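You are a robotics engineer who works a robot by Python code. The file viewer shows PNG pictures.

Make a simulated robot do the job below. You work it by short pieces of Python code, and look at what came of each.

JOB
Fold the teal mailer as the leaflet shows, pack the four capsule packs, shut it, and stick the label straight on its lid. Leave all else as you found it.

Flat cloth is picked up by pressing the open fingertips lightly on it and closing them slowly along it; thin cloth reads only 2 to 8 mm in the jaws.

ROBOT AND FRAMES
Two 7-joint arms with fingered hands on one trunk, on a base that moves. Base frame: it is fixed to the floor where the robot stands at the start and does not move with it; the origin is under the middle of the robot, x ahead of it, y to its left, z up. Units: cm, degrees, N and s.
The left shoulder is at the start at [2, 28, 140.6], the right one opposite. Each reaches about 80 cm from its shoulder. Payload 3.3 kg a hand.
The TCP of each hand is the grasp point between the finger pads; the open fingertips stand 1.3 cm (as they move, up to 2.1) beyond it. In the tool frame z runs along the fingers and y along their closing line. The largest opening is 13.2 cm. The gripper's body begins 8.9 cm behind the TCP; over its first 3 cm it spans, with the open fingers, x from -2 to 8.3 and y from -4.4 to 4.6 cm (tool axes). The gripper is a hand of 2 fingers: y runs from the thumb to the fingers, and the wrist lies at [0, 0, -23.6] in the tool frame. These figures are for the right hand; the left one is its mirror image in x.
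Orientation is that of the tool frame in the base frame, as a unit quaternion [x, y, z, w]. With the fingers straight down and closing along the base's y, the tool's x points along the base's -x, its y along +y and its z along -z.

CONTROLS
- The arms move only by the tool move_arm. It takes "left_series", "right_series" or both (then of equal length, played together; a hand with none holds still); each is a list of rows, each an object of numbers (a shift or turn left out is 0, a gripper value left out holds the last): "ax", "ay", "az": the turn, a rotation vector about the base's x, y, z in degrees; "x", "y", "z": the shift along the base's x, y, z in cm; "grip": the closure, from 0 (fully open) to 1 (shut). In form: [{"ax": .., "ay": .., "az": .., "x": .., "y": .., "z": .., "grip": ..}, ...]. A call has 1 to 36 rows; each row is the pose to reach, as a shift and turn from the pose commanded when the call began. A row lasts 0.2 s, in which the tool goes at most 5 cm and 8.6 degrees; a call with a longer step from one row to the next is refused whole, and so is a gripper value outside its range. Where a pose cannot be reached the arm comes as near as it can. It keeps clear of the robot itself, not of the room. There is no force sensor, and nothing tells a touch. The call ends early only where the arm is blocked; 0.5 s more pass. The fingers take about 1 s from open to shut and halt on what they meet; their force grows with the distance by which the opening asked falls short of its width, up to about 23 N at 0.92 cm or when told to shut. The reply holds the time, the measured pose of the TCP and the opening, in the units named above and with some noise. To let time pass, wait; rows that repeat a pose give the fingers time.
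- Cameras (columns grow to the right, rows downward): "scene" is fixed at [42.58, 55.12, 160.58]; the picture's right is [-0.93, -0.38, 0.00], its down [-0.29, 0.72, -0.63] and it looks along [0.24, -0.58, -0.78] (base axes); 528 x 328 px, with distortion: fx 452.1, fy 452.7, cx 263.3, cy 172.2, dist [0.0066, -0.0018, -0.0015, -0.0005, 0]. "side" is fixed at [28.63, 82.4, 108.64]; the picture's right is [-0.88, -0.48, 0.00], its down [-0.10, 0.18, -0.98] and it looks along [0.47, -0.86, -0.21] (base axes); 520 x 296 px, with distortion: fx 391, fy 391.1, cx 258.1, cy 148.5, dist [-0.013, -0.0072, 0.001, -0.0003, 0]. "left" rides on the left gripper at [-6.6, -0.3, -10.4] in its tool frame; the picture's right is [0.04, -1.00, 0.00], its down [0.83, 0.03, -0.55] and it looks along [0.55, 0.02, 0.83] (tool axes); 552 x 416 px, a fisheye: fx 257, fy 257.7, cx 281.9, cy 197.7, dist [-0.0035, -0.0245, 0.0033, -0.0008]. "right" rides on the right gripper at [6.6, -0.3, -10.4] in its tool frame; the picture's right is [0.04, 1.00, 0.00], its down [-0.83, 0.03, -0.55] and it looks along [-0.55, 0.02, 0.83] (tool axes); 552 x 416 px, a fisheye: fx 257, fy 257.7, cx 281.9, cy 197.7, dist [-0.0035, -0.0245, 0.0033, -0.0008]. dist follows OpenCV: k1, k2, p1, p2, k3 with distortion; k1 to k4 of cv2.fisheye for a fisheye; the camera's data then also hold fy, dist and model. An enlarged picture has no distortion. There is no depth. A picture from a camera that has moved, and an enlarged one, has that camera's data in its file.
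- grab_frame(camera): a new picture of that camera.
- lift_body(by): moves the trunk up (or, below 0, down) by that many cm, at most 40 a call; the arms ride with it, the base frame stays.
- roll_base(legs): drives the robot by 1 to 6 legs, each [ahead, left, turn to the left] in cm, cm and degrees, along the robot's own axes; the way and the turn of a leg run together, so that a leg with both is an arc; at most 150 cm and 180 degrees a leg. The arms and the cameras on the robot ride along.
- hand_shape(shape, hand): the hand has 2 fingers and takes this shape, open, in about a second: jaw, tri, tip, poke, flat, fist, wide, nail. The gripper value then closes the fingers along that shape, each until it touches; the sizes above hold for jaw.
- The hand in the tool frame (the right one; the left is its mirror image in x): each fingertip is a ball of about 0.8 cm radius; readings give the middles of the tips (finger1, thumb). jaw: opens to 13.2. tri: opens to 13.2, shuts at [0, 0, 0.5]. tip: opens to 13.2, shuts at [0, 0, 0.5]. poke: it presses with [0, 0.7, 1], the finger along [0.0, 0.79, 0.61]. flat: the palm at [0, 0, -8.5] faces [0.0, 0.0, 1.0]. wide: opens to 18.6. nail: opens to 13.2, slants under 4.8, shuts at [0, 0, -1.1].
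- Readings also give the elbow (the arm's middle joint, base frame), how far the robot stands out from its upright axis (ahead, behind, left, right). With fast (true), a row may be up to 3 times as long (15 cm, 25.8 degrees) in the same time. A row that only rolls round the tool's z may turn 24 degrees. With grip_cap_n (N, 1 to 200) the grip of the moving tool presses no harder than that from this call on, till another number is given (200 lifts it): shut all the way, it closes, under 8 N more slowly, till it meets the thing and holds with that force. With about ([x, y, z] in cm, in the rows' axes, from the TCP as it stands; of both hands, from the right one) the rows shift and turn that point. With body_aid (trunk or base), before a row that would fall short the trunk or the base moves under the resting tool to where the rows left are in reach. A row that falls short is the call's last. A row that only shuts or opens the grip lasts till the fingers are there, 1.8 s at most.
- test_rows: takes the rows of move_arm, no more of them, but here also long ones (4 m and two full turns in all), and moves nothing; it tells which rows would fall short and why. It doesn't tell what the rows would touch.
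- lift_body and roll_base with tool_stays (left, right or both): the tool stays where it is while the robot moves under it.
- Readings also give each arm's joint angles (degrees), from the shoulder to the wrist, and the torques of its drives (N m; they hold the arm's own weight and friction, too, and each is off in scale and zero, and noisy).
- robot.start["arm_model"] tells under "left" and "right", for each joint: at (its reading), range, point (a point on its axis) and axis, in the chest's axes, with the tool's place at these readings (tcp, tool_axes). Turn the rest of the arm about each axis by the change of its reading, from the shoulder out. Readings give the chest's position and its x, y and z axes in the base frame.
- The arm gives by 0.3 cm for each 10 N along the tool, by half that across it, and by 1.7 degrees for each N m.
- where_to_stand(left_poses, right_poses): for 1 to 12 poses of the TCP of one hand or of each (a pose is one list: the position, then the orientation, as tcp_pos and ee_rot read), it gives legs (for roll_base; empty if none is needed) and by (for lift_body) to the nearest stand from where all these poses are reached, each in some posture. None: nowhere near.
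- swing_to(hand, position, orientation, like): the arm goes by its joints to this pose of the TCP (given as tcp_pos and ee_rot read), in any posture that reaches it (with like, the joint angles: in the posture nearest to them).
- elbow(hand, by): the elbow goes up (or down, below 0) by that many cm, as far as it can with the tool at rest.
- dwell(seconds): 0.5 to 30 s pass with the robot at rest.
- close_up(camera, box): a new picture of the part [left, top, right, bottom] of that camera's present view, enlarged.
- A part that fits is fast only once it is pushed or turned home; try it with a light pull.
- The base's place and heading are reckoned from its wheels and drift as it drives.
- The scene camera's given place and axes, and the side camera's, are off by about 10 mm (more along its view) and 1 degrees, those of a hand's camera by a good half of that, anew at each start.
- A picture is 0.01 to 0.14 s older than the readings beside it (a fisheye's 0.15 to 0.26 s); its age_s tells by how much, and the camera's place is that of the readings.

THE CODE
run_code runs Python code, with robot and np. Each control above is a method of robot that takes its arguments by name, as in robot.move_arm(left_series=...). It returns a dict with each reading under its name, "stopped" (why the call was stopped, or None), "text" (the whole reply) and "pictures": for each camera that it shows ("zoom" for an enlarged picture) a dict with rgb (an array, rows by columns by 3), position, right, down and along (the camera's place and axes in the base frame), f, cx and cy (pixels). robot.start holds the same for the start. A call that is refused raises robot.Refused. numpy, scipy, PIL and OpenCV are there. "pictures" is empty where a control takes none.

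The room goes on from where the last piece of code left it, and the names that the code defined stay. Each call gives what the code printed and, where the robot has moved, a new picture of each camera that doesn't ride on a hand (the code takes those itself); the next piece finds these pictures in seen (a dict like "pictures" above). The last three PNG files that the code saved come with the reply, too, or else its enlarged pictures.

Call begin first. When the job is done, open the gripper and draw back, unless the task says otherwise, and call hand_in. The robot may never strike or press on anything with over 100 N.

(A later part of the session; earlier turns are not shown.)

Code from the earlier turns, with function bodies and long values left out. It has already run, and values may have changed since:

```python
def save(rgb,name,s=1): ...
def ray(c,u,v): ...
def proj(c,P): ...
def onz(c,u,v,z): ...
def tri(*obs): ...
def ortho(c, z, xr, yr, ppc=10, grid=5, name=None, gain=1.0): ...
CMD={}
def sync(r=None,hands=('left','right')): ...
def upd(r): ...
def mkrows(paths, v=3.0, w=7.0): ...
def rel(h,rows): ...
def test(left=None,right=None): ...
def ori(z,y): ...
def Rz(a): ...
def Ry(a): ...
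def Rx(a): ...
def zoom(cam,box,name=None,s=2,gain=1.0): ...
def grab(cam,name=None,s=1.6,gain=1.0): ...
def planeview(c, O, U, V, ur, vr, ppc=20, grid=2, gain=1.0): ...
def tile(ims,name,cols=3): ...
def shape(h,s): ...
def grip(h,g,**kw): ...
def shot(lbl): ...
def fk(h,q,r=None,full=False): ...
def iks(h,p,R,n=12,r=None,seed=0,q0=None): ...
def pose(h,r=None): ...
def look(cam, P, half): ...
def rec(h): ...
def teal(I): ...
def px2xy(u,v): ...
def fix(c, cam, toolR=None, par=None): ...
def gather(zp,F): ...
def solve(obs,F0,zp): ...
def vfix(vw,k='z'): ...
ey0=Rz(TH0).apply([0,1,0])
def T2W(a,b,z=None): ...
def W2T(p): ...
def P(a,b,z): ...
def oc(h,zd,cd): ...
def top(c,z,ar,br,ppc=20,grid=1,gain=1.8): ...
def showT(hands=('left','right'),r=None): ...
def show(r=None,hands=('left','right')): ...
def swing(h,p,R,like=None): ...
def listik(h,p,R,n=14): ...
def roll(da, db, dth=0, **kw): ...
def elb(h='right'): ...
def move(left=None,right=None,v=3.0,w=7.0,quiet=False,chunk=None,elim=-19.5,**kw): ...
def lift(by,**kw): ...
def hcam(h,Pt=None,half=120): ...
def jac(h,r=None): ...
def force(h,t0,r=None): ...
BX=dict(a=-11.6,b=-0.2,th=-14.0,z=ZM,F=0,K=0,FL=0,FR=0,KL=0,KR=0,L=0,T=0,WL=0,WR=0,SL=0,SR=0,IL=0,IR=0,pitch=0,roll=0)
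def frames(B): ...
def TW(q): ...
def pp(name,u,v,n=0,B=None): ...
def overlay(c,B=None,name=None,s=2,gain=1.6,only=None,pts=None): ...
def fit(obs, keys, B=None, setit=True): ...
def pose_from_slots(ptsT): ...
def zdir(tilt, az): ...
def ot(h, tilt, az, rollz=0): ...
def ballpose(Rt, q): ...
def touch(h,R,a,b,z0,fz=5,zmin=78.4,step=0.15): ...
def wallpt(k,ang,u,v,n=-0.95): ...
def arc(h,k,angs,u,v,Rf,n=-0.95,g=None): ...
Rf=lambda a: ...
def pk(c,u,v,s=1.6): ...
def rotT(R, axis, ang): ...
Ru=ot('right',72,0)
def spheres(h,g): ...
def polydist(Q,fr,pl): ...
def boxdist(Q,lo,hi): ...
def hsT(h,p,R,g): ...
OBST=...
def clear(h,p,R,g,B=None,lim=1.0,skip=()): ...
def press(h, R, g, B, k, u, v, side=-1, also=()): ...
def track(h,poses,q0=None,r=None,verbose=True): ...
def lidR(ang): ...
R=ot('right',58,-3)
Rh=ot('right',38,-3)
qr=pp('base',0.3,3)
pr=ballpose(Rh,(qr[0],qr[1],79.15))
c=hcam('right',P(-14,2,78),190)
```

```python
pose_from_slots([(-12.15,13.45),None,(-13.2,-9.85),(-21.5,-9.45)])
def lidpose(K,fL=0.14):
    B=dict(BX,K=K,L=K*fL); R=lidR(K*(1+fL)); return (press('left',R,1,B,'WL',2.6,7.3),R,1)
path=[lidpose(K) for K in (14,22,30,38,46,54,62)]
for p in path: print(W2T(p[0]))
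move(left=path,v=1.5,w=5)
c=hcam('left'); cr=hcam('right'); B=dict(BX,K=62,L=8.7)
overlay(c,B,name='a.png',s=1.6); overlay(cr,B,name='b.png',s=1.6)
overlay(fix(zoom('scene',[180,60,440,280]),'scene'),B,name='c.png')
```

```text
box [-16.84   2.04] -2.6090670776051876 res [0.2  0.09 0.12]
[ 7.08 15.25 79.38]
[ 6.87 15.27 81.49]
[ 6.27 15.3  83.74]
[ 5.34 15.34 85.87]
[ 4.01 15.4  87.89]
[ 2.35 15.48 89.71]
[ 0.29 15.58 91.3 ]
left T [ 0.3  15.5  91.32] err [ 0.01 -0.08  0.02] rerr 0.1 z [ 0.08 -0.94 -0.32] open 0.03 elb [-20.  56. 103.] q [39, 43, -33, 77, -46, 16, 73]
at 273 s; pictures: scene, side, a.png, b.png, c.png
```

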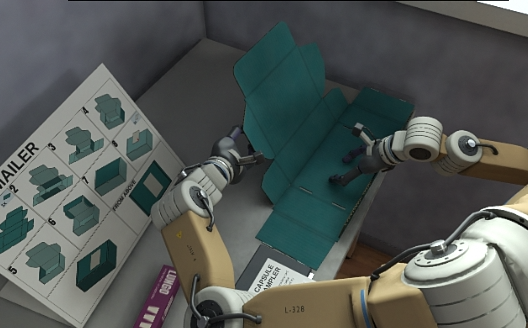

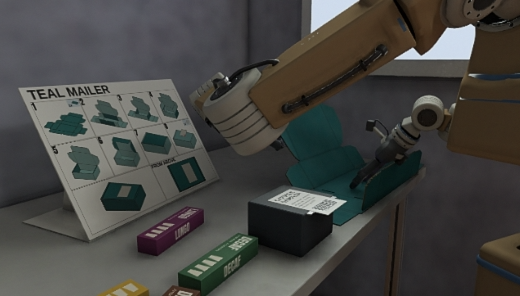

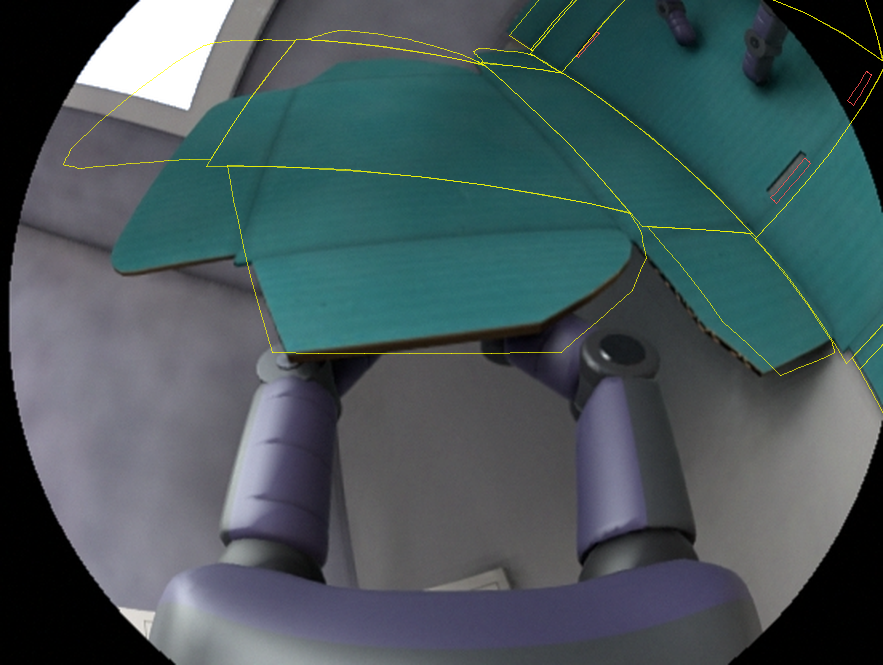

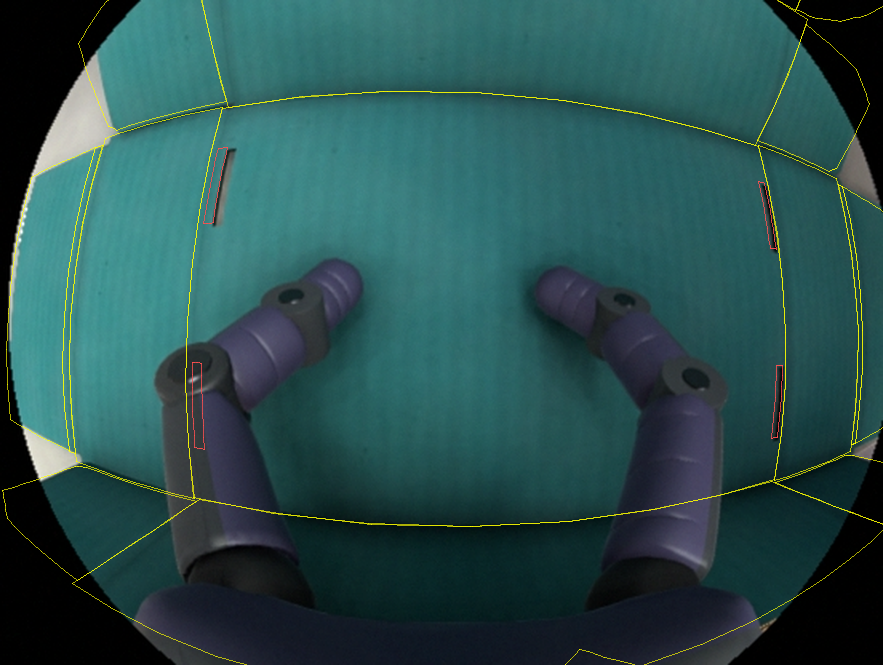

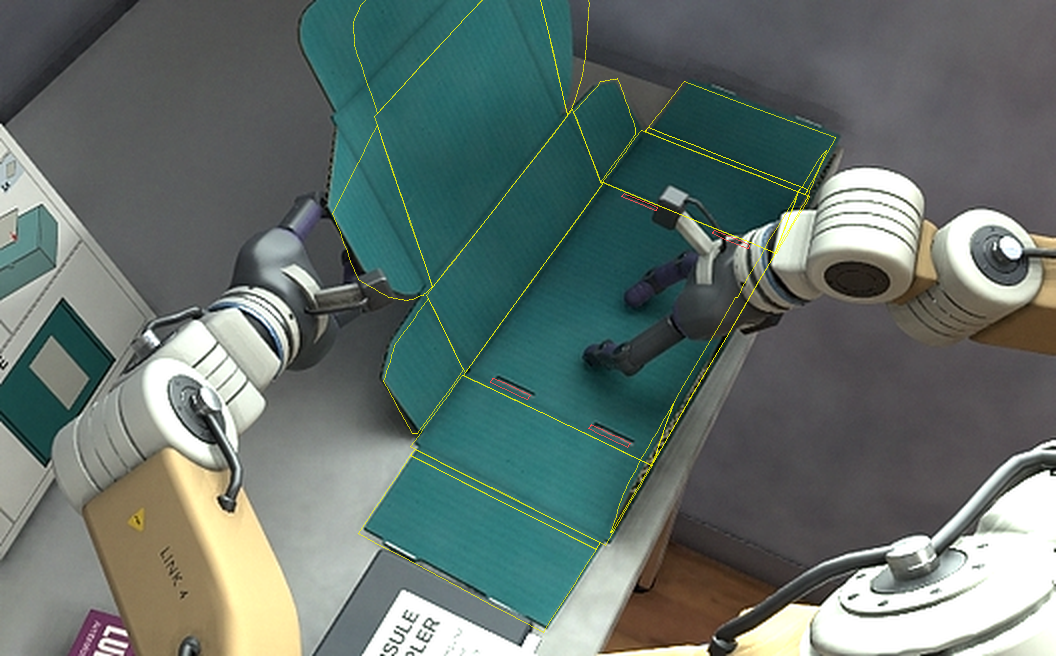

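```python
BX.update(K=60,L=2,WL=20)
fit([pk(c,292,358)+('WL',6.85,12.4,0),pk(c,545,328)+('WL',6.85,6.6,0),pk(c,236,262)+('L',15.4,11.25,0),pk(c,760,375)+('KL',7.5,6.0,0),pk(c,634,243)+('K',7.6,12.15,0)],['K','L','WL'])
def lidpose(K,L,W,v=7.3,u=2.6):
    B=dict(BX,K=K,L=L,WL=W); R=lidR(K+L+8); return (press('left',R,1,B,'WL',u,v),R,1)
print(W2T(lidpose(BX['K'],BX['L'],BX['WL'])[0]))
```

```text
{'K': 54.64, 'L': 4.98, 'WL': 21.42} res [0.33 0.16 0.22 0.56 0.23]
[-0.13 15.77 91.08]
at 273 s; pictures: none, as the robot has not moved
```

```python
print(clear('right',pr,Rh,0.6,dict(BX,K=104,L=8),lim=3))
path=[lidpose(K,6,22) for K in (62,70,78,86,94,100,104)]
move(left=path,v=1.5,w=5)
BX.update(K=104,L=6,WL=22)
c=hcam('left'); 
overlay(c,name='a.png',s=1.6)
overlay(fix(zoom('scene',[180,30,440,260]),'scene'),name='c.png')
```

```text
{'base': 'finT 0.0', 'F': 'body 0.2', 'L': 'cam 2.7', 'table': 'finT 0.3'}
left T [-12.63  16.34  92.82] err [-0.01 -0.01 -0.01] rerr 0.2 z [-0.14 -0.93 -0.35] open 0.03 elb [-21.  60. 104.] q [31, 53, -35, 104, -44, 14, 50]
at 276 s; pictures: scene, side, a.png, c.png
```

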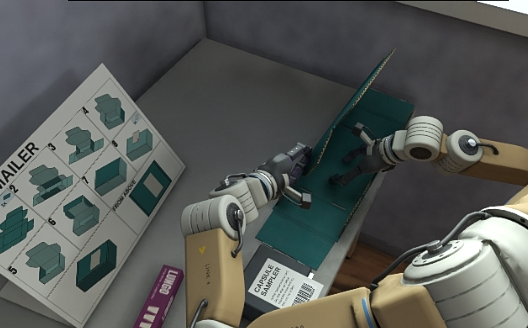

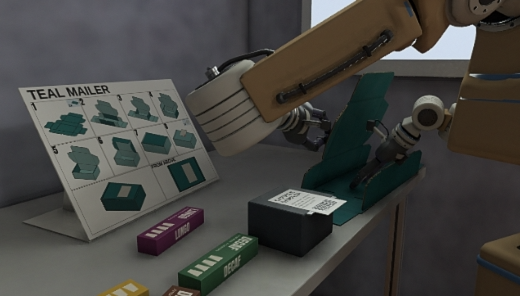

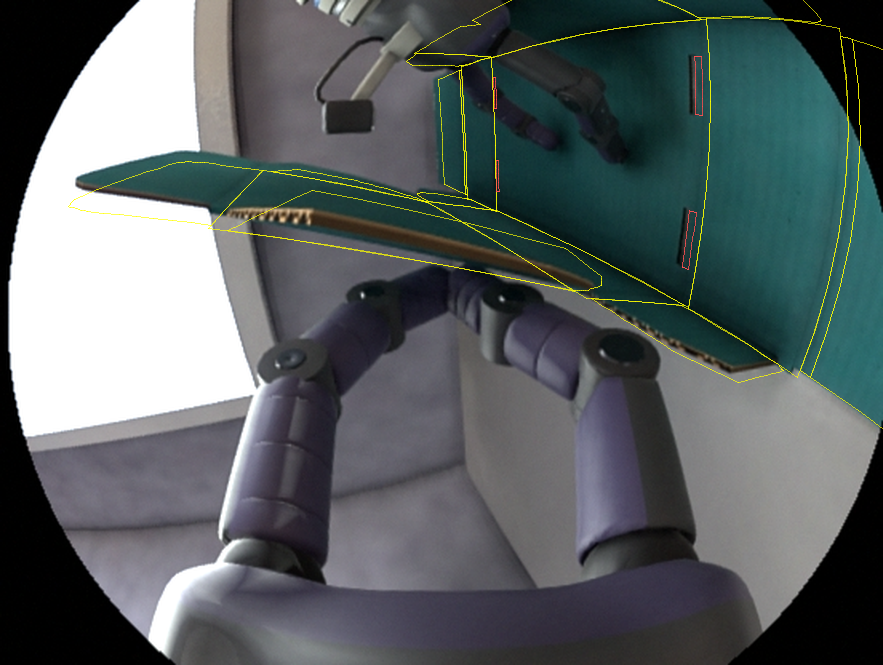

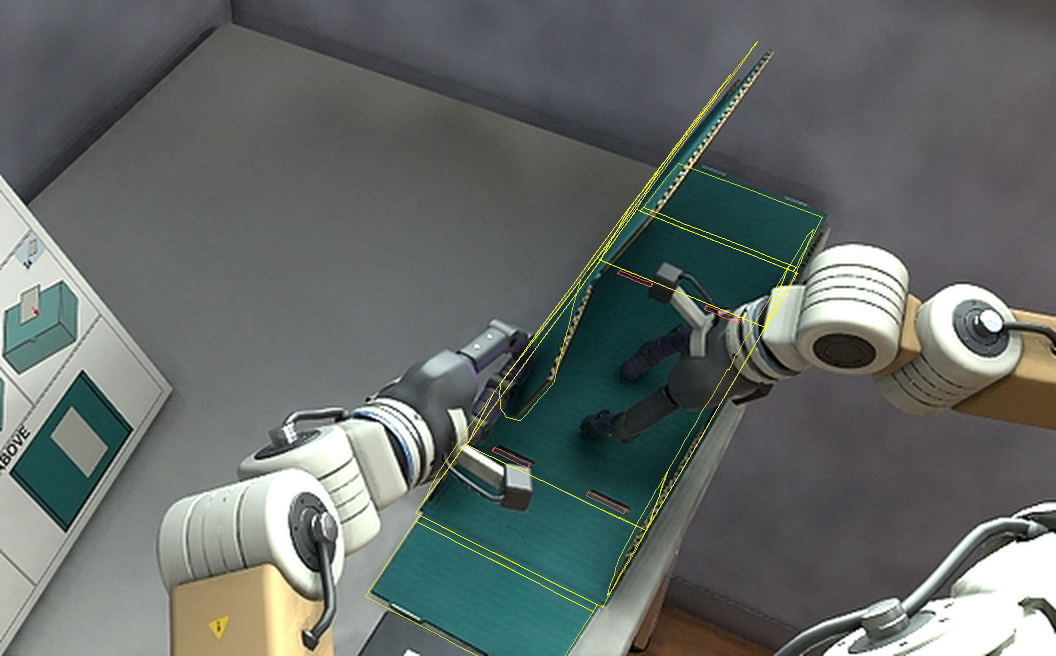

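```python
fit([pk(c,313,217)+('WL',6.85,12.4,0),pk(c,742,371)+('KL',7.5,6.0,0),pk(c,80,186)+('T',6.7,10.2,0),pk(c,210,207)+('L',15.4,11.25,0)],['K','L','WL'])
path=[lidpose(K,0,0,v=8.5) for K in (104,94,84,74,64,56)]
move(left=path,v=2,w=6)
BX.update(K=68,L=0,WL=0)
c=hcam('left'); 
overlay(c,name='a.png',s=1.6)
overlay(fix(zoom('scene',[180,10,440,260]),'scene'),name='c.png')
```

```text
{'K': 107.88, 'L': 2.79, 'WL': 12.46} res [0.11 0.07 0.51 0.01]
left T [ 3.16 15.53 90.37] err [0.07 0.08 0.  ] rerr 0.3 z [ 0.11 -0.94 -0.31] open 0.03 elb [-19.  54. 103.] q [42, 40, -32, 67, -47, 17, 74]
at 280 s; pictures: scene, side, a.png, c.png
```

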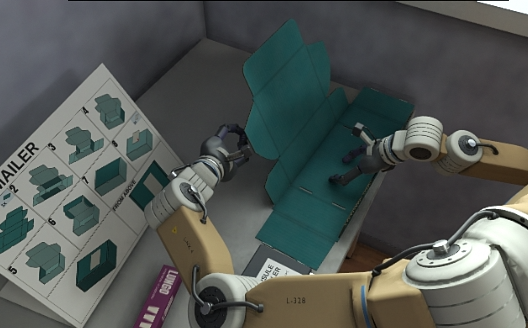

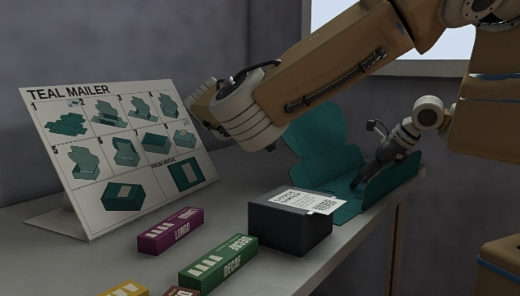

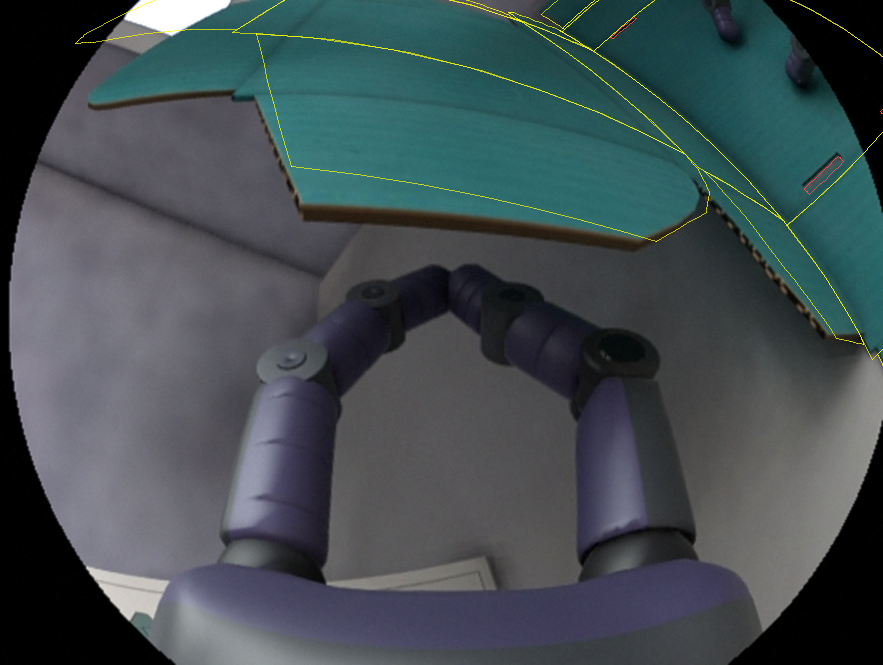

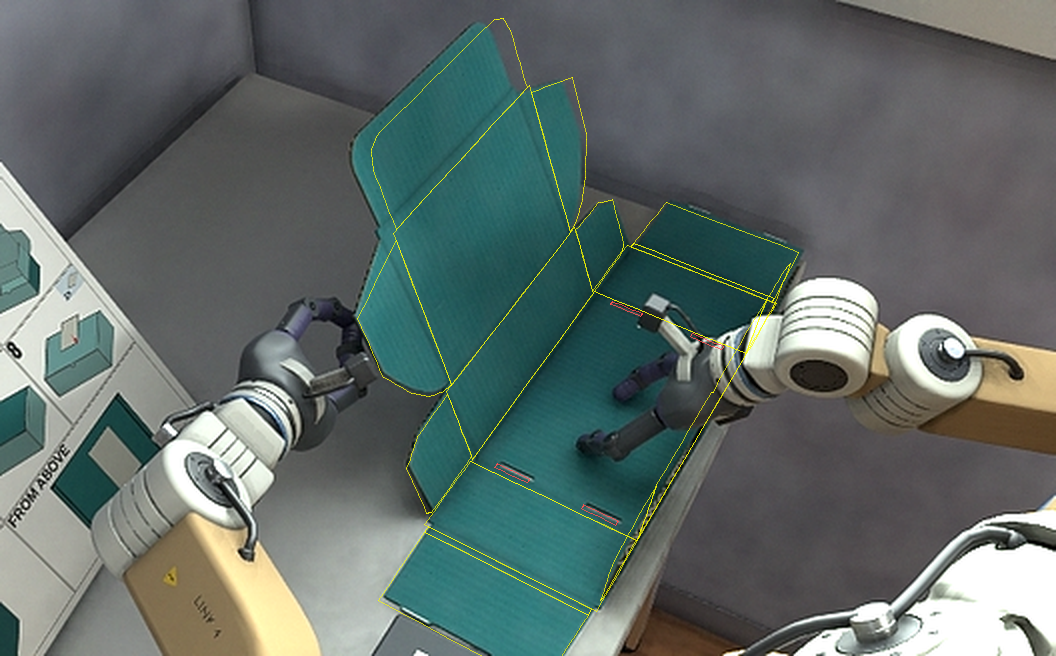

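```python
fit([pk(c,303,212)+('WL',6.85,12.4,0),pk(c,636,243)+('WL',6.85,6.6,0),pk(c,828,336)+('KL',7.5,6.0,0),pk(c,92,104)+('T',6.7,10.2,0),pk(c,234,96)+('L',15.4,11.25,0)],['K','L','WL'])
move(right=[(ballpose(Rh,(qr[0],qr[1],80.5)),Rh),(ballpose(ot('right',45,-3),(-17,3,86)),ot('right',45,-3))],v=1.5)
lift(4,tool_stays='both')
Rs=ot('right',62,-2.6); qs=pp('F',2.2,2.0,-1.0); print(qs)
path=[(ballpose(ot('right',62,0),(-22,1,88)),ot('right',62,0),0.4),(ballpose(ot('right',68,0),(-27.5,1,87.6)),ot('right',68,0),0.2),(ballpose(ot('right',66,0),(-28,2,83)),ot('right',66,0),0.15),(ballpose(Rs,qs+[-1.2,0,0]),Rs,0.15),(ballpose(Rs,qs),Rs,0.15)]
t=test(right=path)
if 'every row' in t['text']:
    move(right=path,v=2); overlay(hcam('right'),name='a.png',s=1.6)
```

```text
{'K': 65.95, 'L': -4.25, 'WL': 6.87} res [0.23 0.22 0.27 0.54 0.13]
right T [-17.4    3.2   86.49] err [-0.06  0.18  0.15] rerr 0.2 z [ 0.71 -0.04 -0.71] open 5.22 elb [-57.  -6.  93.] q [25, -1, -52, 103, 13, -78, 106]
chest [-57.62  23.57 122.79] None
[-25.76   4.45  80.36]
every row is in reach
right fingertips at the last pose, as now bent (base frame): [[43.2, -16.3, 80.4], [44.2, -9.5, 80.4]]
right T [-26.1    4.31  80.41] err [ 0.09 -0.16 -0.18] rerr 0.1 z [ 0.88 -0.04 -0.47] open 11.29 elb [-70.  -7.  94.] q [5, 14, -69, 101, 39, -33, 98]
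at 287 s; pictures: scene, side, a.png
```

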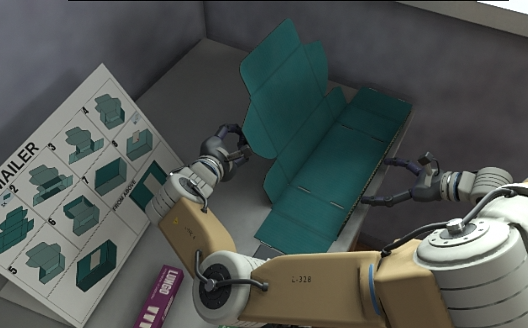

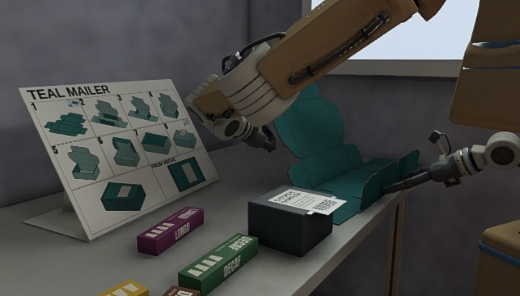

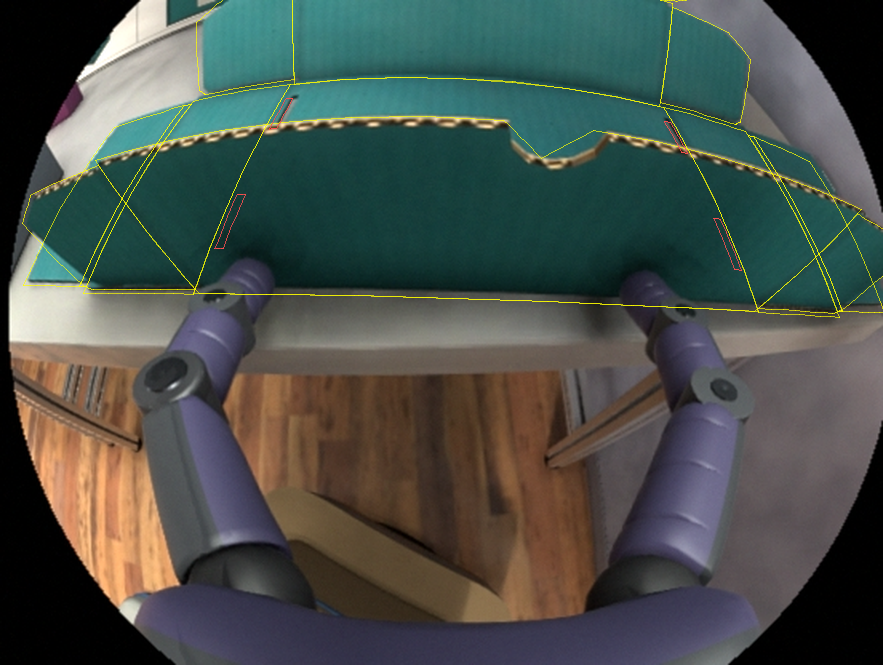

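```python
seq=[(64,-3,7,9.8),(72,-2,8,9.8),(82,0,9,9.6),(92,1,10,9.2),(100,2,11,8.8),(108,3,12,8.3),(114,3,12,7.9),(120,3,12,7.5),(126,3,12,7.1)]
path=[lidpose(K,L,W,v=v,u=2.4) for K,L,W,v in seq]
print(clear('left',path[-1][0],path[-1][1],1,dict(BX,K=126,L=3,WL=12),lim=2))
move(left=path,v=1.2,w=5)
BX.update(K=126,L=3,WL=12)
c=hcam('left'); 
overlay(c,name='a.png',s=1.6)
overlay(fix(zoom('scene',[220,30,440,260]),'scene'),name='c.png')
zoom('side',[250,70,480,240],'b.png',2,2.0)
```

```text
{'L': 'finT 1.6', 'WL': 'thuT -0.0'}
left T [-16.8   16.38  90.96] err [-0.04  0.05  0.32] rerr 0.3 z [-0.2  -0.91 -0.36] open 0.03 elb [-23.  60. 105.] q [25, 50, -39, 102, -41, 15, 40]
at 293 s; pictures: scene, side, a.png, c.png, b.png
```

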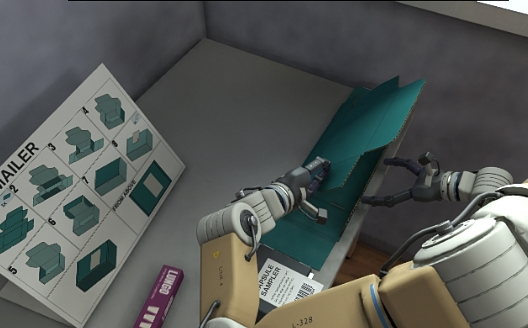

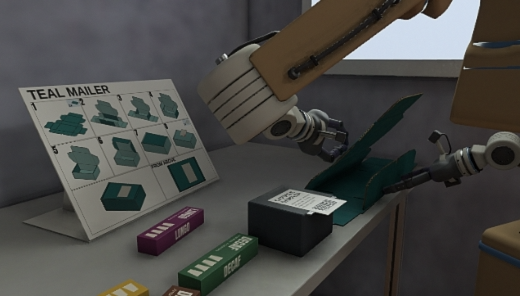

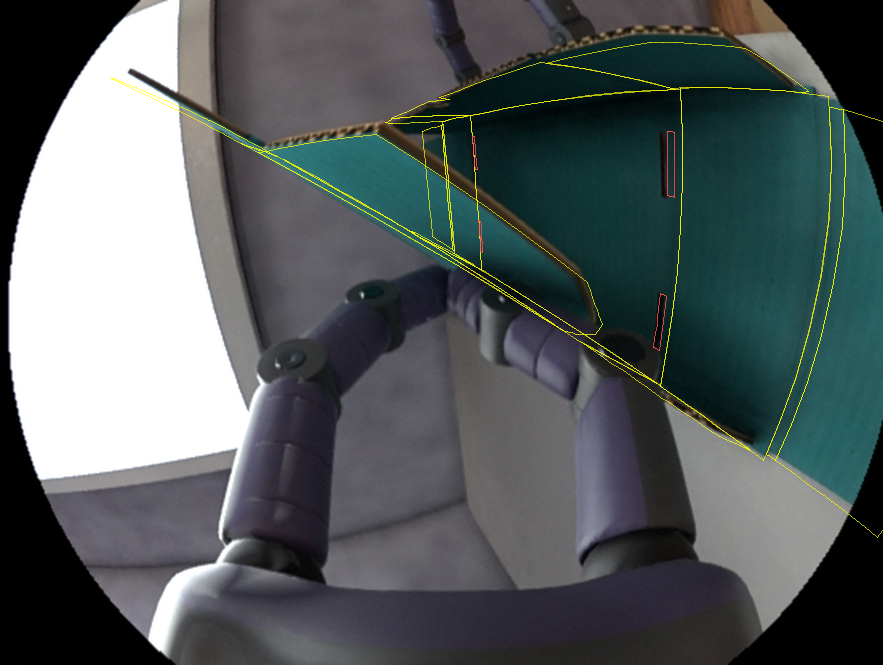

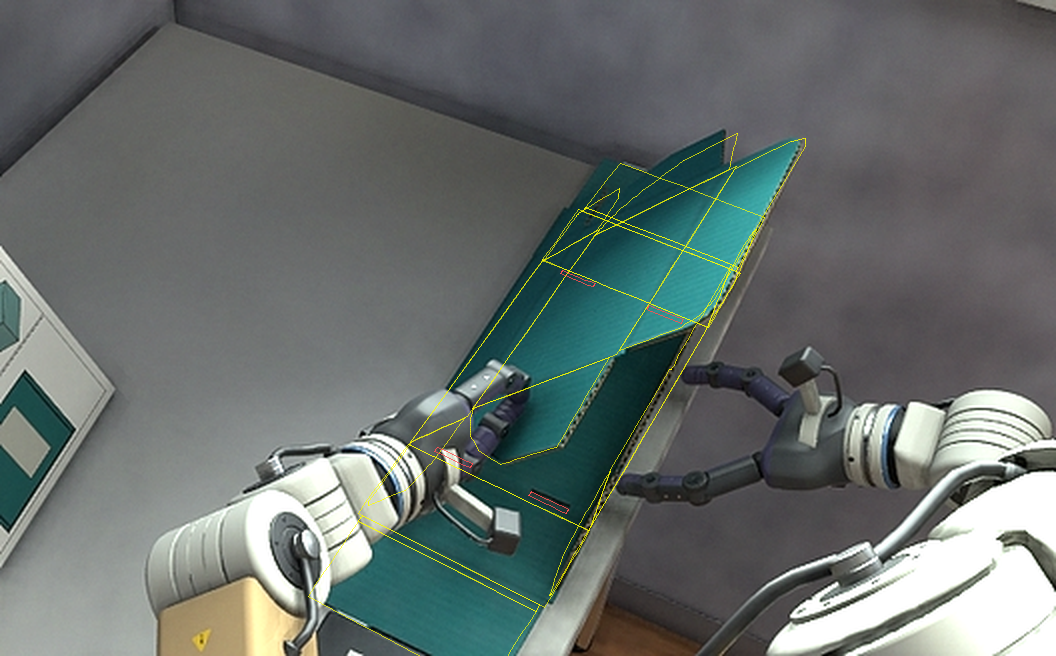

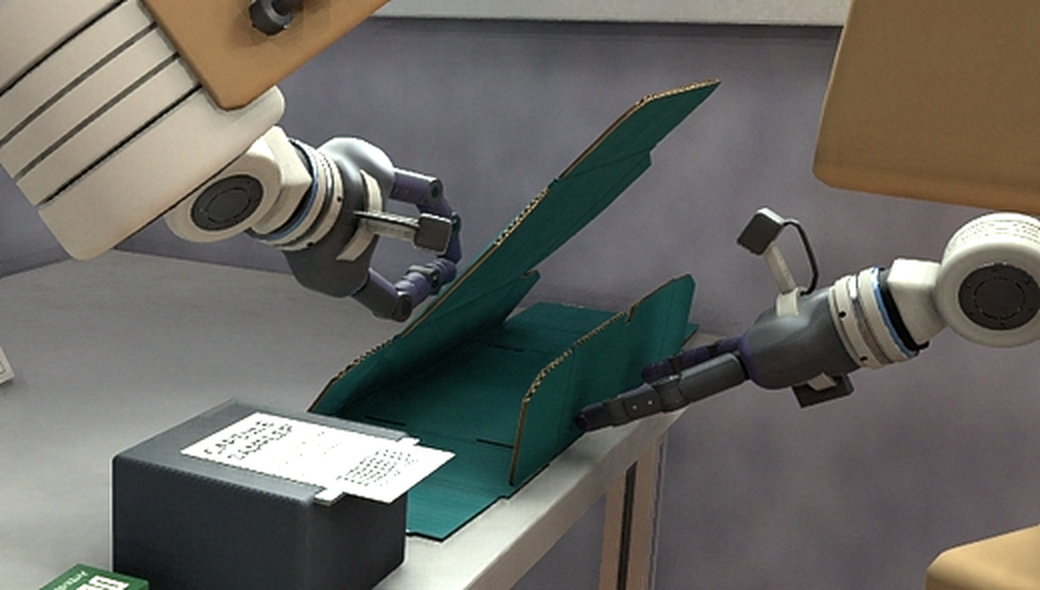

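```python
path=[lidpose(K,0,3,v=8) for K in (118,108,98,88,78)]
move(left=path,v=2,w=6)
Rv=ot('left',75,-92)
move(left=[(CMD['left'][0]+9*ey0,None),(ballpose(Rv,(-17,28,94)),Rv,0.3)])
BX.update(K=88,L=0,WL=7,F=86,th=-1)
c=hcam('left',P(-17,5,84),150); overlay(c,name='a.png')
cr=hcam('right'); overlay(cr,name='b.png',s=1.6)
cs=fix(zoom('scene',[220,20,440,260]),'scene'); overlay(cs,name='c.png')
```

```text
left T [-3.54 15.79 93.69] err [-0.   -0.04  0.13] rerr 0.3 z [-0.01 -0.95 -0.33] open 0.03 elb [-21.  57. 106.] q [36, 45, -35, 80, -46, 19, 57]
left T [-16.97  28.52  94.22] err [0.02 0.06 0.1 ] rerr 0.4 z [-0.03 -0.97 -0.26] open 8.93 elb [-33.  70. 107.] q [-21, 57, 6, 115, -40, 25, 128]
at 300 s; pictures: scene, side, a.png, b.png, c.png
```

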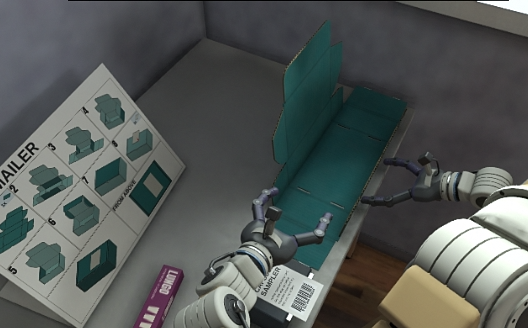

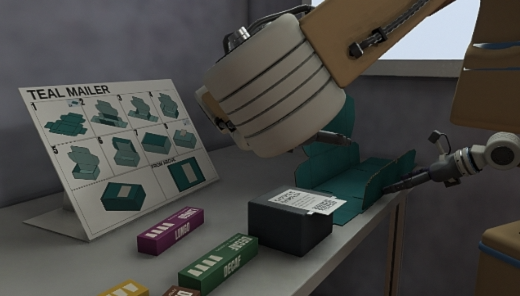

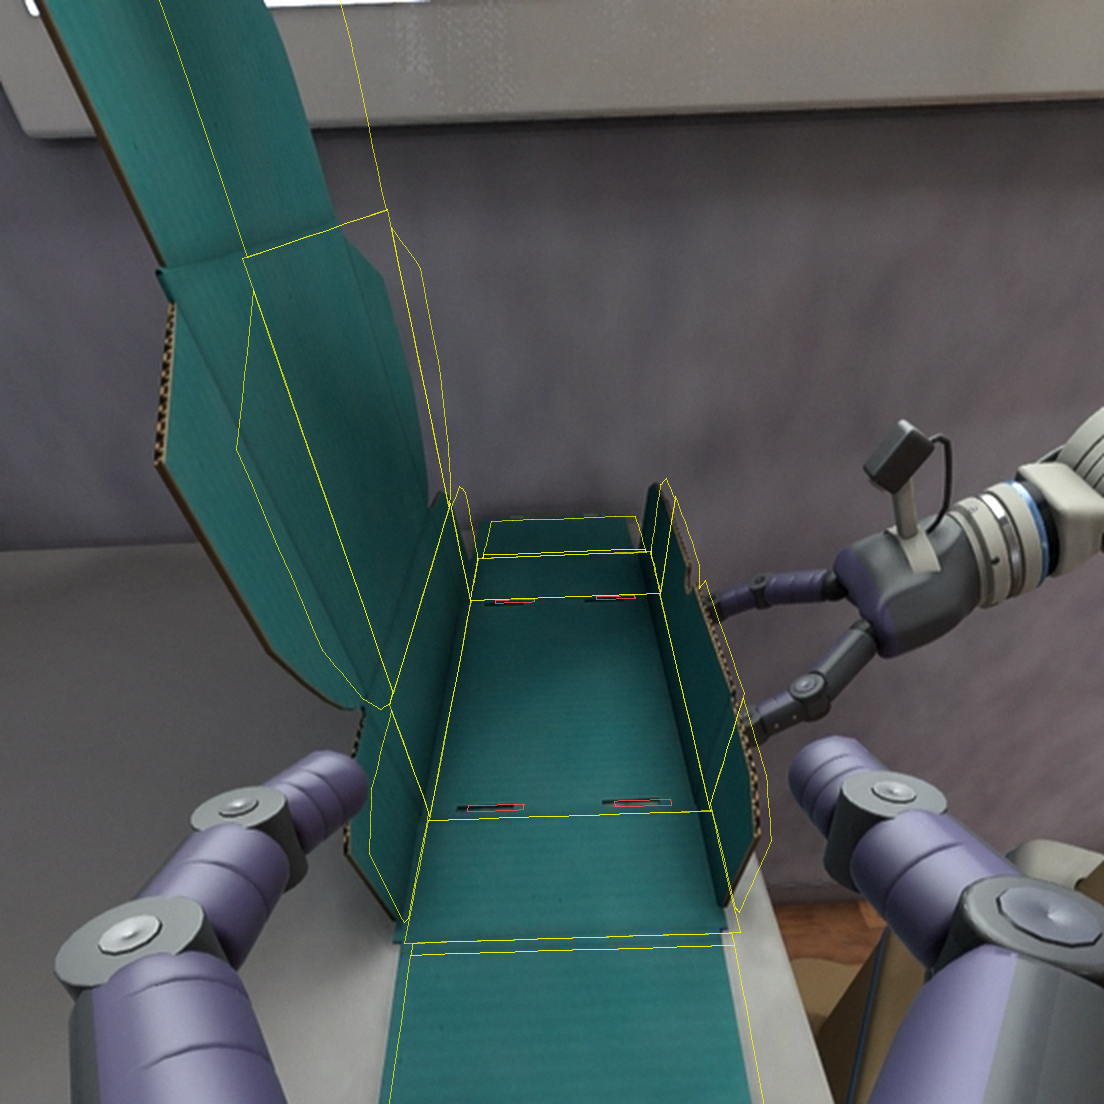

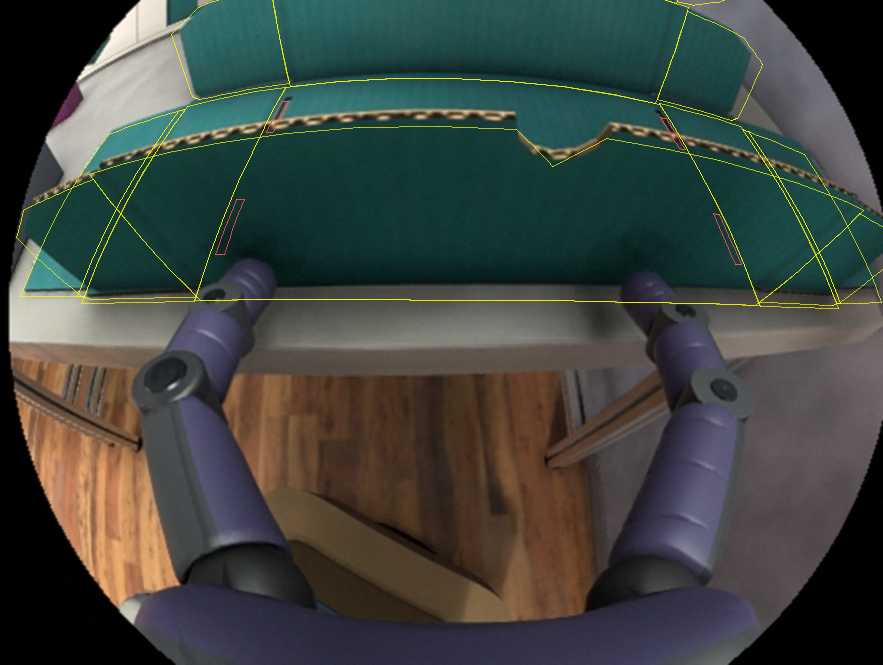

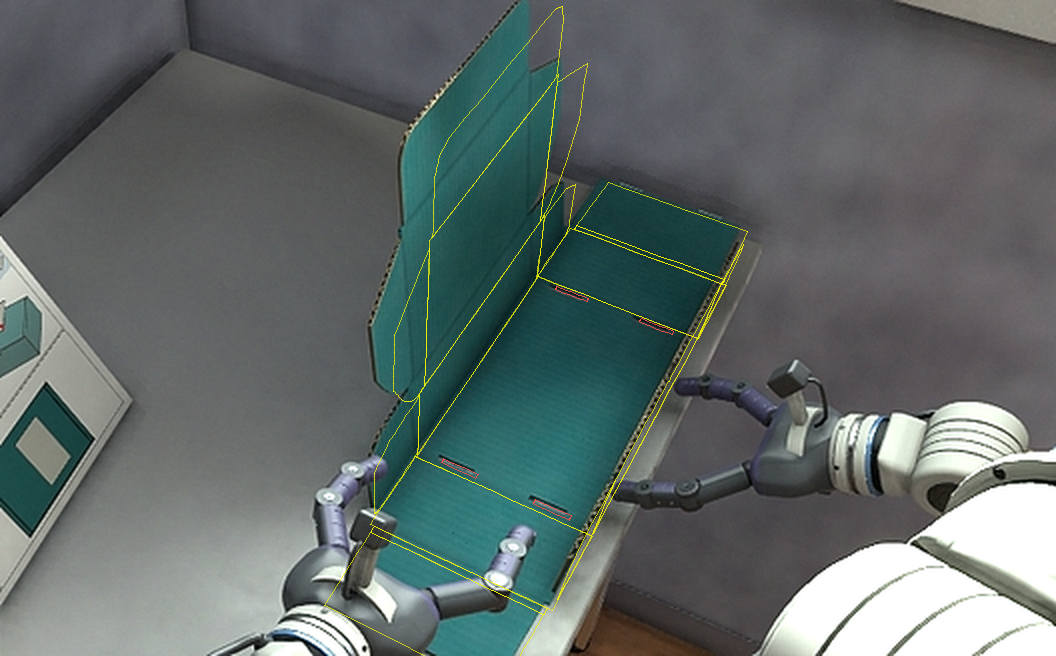

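```python
p2=lambda c,u,v: pk(c,u,v,2)
fit([p2(c,487,808)+('base',4.2,11.8,0.15),p2(c,631,802)+('base',-4.2,11.8,0.15),p2(c,508,602)+('base',4.2,-11.8,0.15),p2(c,607,599)+('base',-4.2,-11.8,0.15),
 p2(c,347,851)+('KL',7.5,6.0,0),p2(c,757,845)+('FL',7.5,6.0,0),p2(c,161,271)+('L',15.4,11.25,0),p2(c,159,461)+('WL',6.85,12.4,0),p2(c,364,708)+('KL',0,7.6,0),p2(c,441,492)+('KR',5,7.3,0),p2(c,655,483)+('FR',5,7.3,0)],['a','b','th','K','F','L','WL'])
```

```text
{'a': -16.22, 'b': 2.05, 'th': -0.65, 'K': 82.41, 'F': 87.23, 'L': 1.36, 'WL': 8.16} res [0.06 0.16 0.11 0.1  0.27 0.2  0.03 0.12 0.19 0.28 0.28]
at 300 s; pictures: none, as the robot has not moved
```

```python
roll(-5.5,0)
BX.update(a=-16.45)
RLp=ot('left',48,-90+BX['th']); q=pp('F',4.8,2.5); print(q)
path=[(ballpose(RLp,q+[0,5,9]),RLp,0.7),(ballpose(RLp,q+[0,0,5]),RLp,0.7),(ballpose(RLp,q),RLp,0.7)]
print([clear('left',*p) for p in path])
move(right=[(ballpose(ot('right',62,-5),(-34,-3,82)),ot('right',62,-5),0.6),(ballpose(ot('right',62,-5),(-33,-5,89)),ot('right',62,-5),0.6)])
t=test(left=path+[(ballpose(RLp,q+[-5.2,0,0]),RLp,0.7)])
if 'every row' in t['text']:
    move(left=path,v=2); r=grip('left',1); print(r['left_opening'])
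    move(left=[(ballpose(RLp,q+[-5.2,0,0]),RLp)],v=0.8); grip('left',0.7)
    BX['a']-=5.1
    overlay(hcam('right'),name='b.png',s=1.6); overlay(hcam('left'),name='a.png',s=1.6)
```

```text
chest [-63.27  23.8  122.63] head -29.7 None
[-24.6    4.64  82.99]
[{}, {}, {}]
right T [-33.47  -4.97  89.19] err [-0.04 -0.   -0.04] rerr 0.3 z [ 0.88 -0.07 -0.47] open 5.25 elb [-78. -16.  97.] q [9, 31, -60, 125, 30, -50, 105]
every row is in reach
left fingertips at the last pose, as now bent (base frame): [[44.9, -12.9, 82.9], [34.1, -11.6, 82.9]]
left T [-24.64   5.14  83.3 ] err [-0.04  0.14 -0.02] rerr 0.1 z [-0.01 -0.74 -0.67] open 3.93 elb [-30.  47.  99.] q [31, 22, -42, 94, -51, -30, 134]
0.0
left T [-29.79   5.13  83.25] err [ 0.01  0.13 -0.07] rerr 0.2 z [-0.01 -0.74 -0.67] open 0.0 elb [-33.  48.  98.] q [25, 20, -44, 103, -48, -38, 136]
at 313 s; pictures: scene, side, b.png, a.png
```

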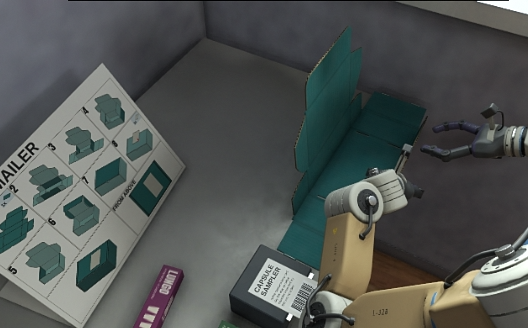

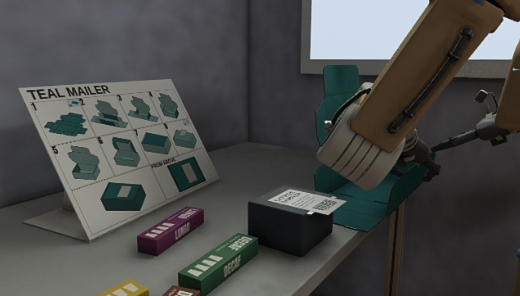

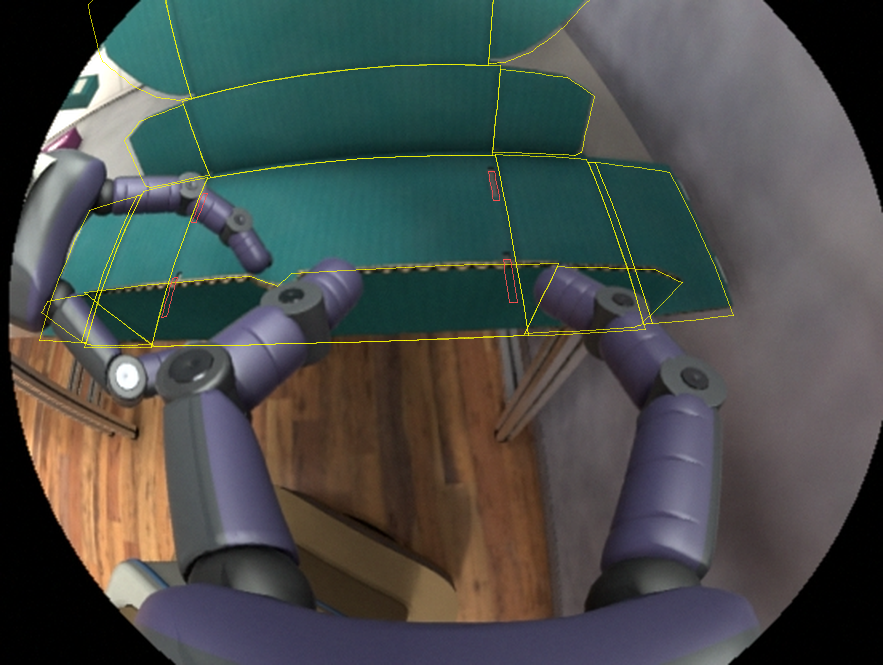

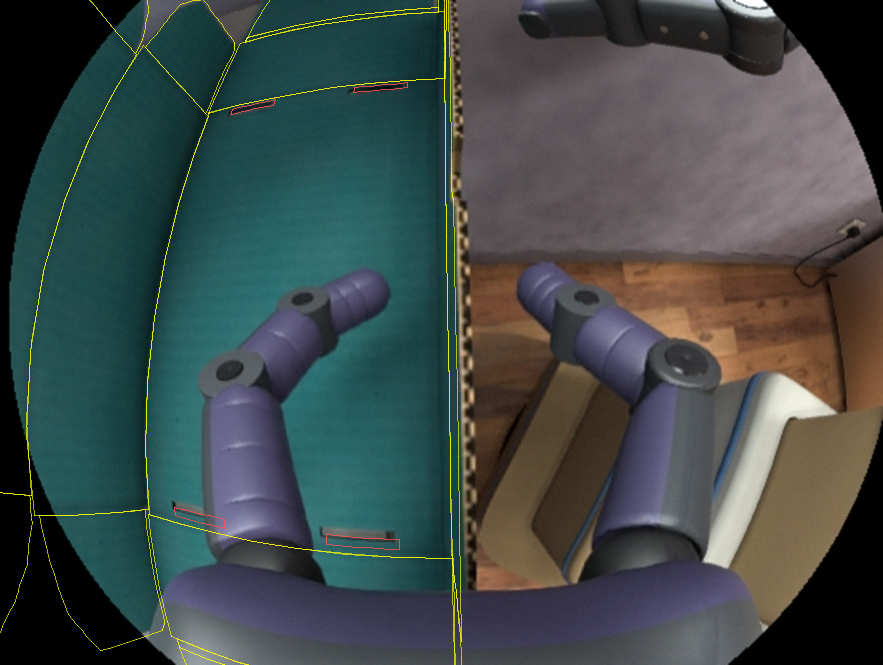

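```python
q2=q+[-5.2,0,0]
Re=ot('left',56,-90+BX['th'])
move(left=[(ballpose(Re,q2+[0,3,5.5]),Re,0.7),(ballpose(Re,(-26,18,92)),Re,0.7),(ballpose(Re,(-22,26,91)),Re,0.3)],v=2)
Rh=ot('right',36,BX['th']); qr=pp('base',0.6,-4.5); pr=ballpose(Rh,(qr[0],qr[1],79.15)); print(clear('right',pr,Rh,0.7,lim=2))
move(right=[(ballpose(ot('right',50,-3),(-24,-3,89)),ot('right',50,-3),0.7),(ballpose(Rh,(qr[0],qr[1],84)),Rh,0.7)])
zR,tR=touch('right',Rh,qr[0],qr[1],79.8,fz=8,zmin=78.6)
shape('left','wide'); r=upd(robot.dwell(seconds=1.5)); WT={0:r['left_fingertips']}
for g in (0.15,0.3,0.45,0.6,0.75,0.85):
    grip('left',g); r=upd(robot.dwell(seconds=0.5)); WT[g]=r['left_fingertips']
grip('left',0); r=upd(robot.dwell(seconds=1)); print(WT,r['left_fingertips'])
c=hcam('left'); overlay(c,name='a.png',s=1.6)
cr=hcam('right',P(-20,2,78),190); top(cr,78.35,(-30,-6),(-20,24),22,2).save('b.png')
```

```text
left T [-22.    26.39  91.22] err [-0.   -0.01 -0.05] rerr 0.3 z [-0.01 -0.83 -0.56] open 8.98 elb [-33.  68. 110.] q [0, 66, -15, 122, -42, 2, 142]
{'base': 'finT 0.0', 'F': 'body 1.0', 'table': 'finT 0.3'}
right T [-21.21  -2.79  84.35] err [ 0.07 -0.33 -0.04] rerr 0.4 z [ 0.59 -0.   -0.81] open 4.11 elb [-61.  -7.  98.] q [28, -3, -29, 85, -30, -72, 124]
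  79.65 meas 79.54 [ 1.75 -0.2  -1.23]
  79.50 meas 79.45 [ 0.5   0.04 -0.27]
  79.35 meas 79.36 [ 2.46  0.24 -3.01]
  79.20 meas 79.35 [ 4.52  0.12 -7.17]
  79.05 meas 79.37 [ 3.13 -0.13 -8.28]
{0: [[0.05, 10.17, -1.15], [-0.07, -10.13, -1.57]], 0.15: [[-0.03, 8.74, -0.33], [0.01, -8.83, -0.43]], 0.3: [[-0.04, 7.23, 0.49], [0.03, -7.35, 0.5]], 0.45: [[0.07, 5.87, 0.58], [0.03, -5.92, 0.53]], 0.6: [[-0.05, 4.56, 0.5], [-0.02, -4.43, 0.47]], 0.75: [[-0.01, 3.12, 0.45], [-0.02, -3.23, 0.43]], 0.85: [[0.02, 2.15, 0.51], [0.03, -2.23, 0.36]]} [[0.0, 10.26, -1.34], [-0.06, -10.1, -1.49]]
at 341 s; pictures: scene, side, a.png, b.png
```

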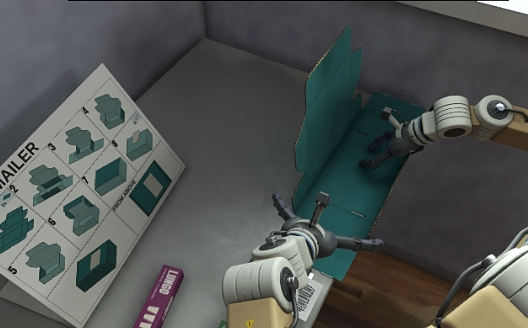

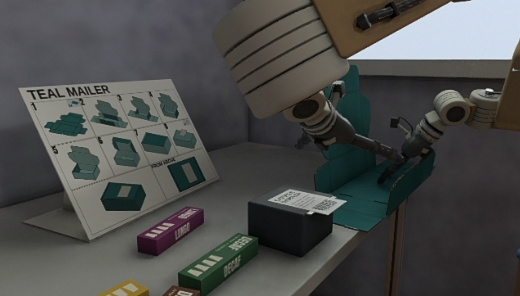

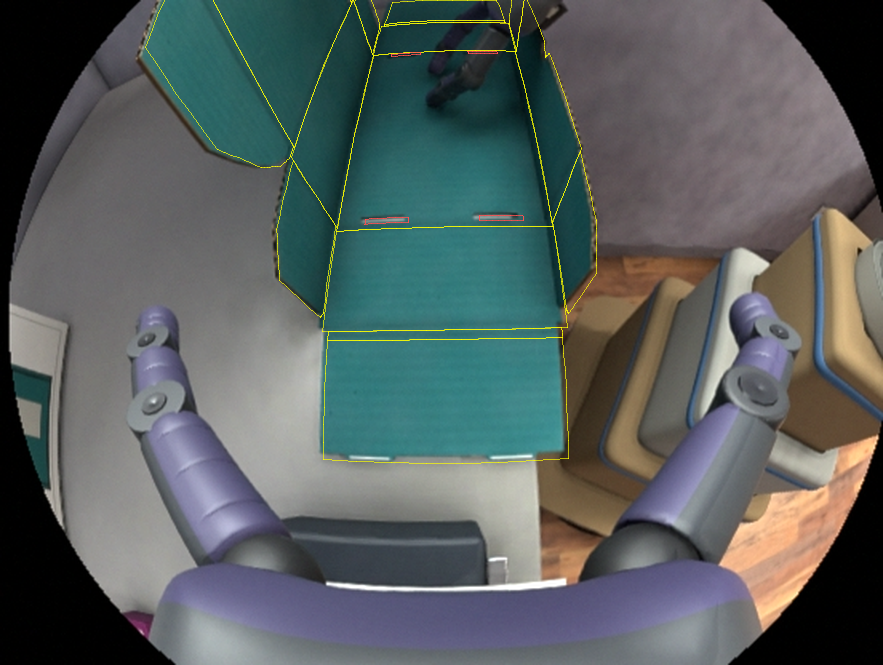

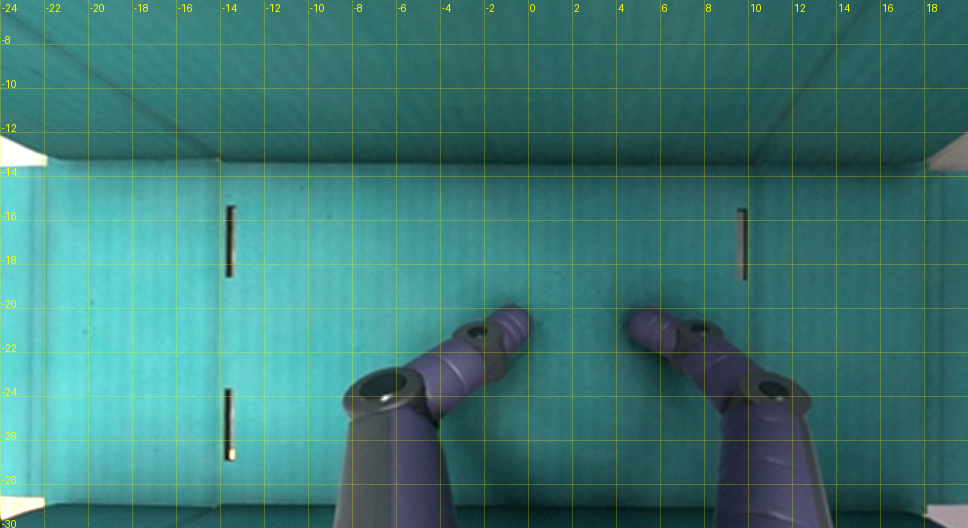

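```python
pose_from_slots([(-17.0,13.5),(-25.3,13.55),(-17.1,-9.75),None])
def earpose(h,R,phi,u,zz,side=1,off=0.15):
    f=np.radians(phi); ya=7.95+0.25-u*np.sin(f)+0.95*np.cos(f); b=12.15+u*np.cos(f)+0.95*np.sin(f)
    if phi<0: ya=10.15; b=12.15+u
    g=float(np.clip((10.15-ya)/9.35,0,1)); tz=np.interp(g,[0,0.15,0.3],[-1.4,-0.38,0.5])
    q=pp('base',off,side*b,zz); return (P(*q)-R.apply([0,0,tz]),R,g)
Re=ot('left',54,-90+BX['th'])
p0=earpose('left',Re,-1,9.5,3.0); p1=earpose('left',Re,-1,6.2,2.9)
Q,rr_,L=hsT('left',p0[0],Re,0); print((boxdist(Q,*OBST['disp'])-rr_).min())
move(left=[(p0[0]+[0,0,4],Re,0),p0,p1],v=2)
c0=hcam('left')
move(left=[earpose('left',Re,ph,u,2.8) for ph,u in ((0,6.2),(10,6.2),(20,6.2),(30,6.1),(40,6.0),(50,6.0),(60,5.9),(70,5.8),(80,5.8),(90,5.8))],v=1)
c1=hcam('left'); B=dict(BX,FL=90,KL=90)
overlay(c0,name='a.png',s=1.6); overlay(c1,B,name='b.png',s=1.6); overlay(hcam('right'),B,name='c.png',s=1.6)
```

```text
box [-21.22   1.84] -0.23063049913162925 res [0.13 0.13 0.23]
-1.391242632635945
left T [-20.88  19.15  80.14] err [ 0.12  0.09 -0.14] rerr 0.2 z [-0.   -0.81 -0.59] open 18.5 elb [-33.  60. 101.] q [13, 43, -31, 98, -44, -6, 123]
left T [-21.03  15.49  81.27] err [-0.02  0.15 -0.02] rerr 0.3 z [ 0.   -0.81 -0.59] open 12.6 elb [-32.  57. 100.] q [17, 38, -33, 97, -45, -11, 125]
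at 348 s; pictures: scene, side, a.png, b.png, c.png
```

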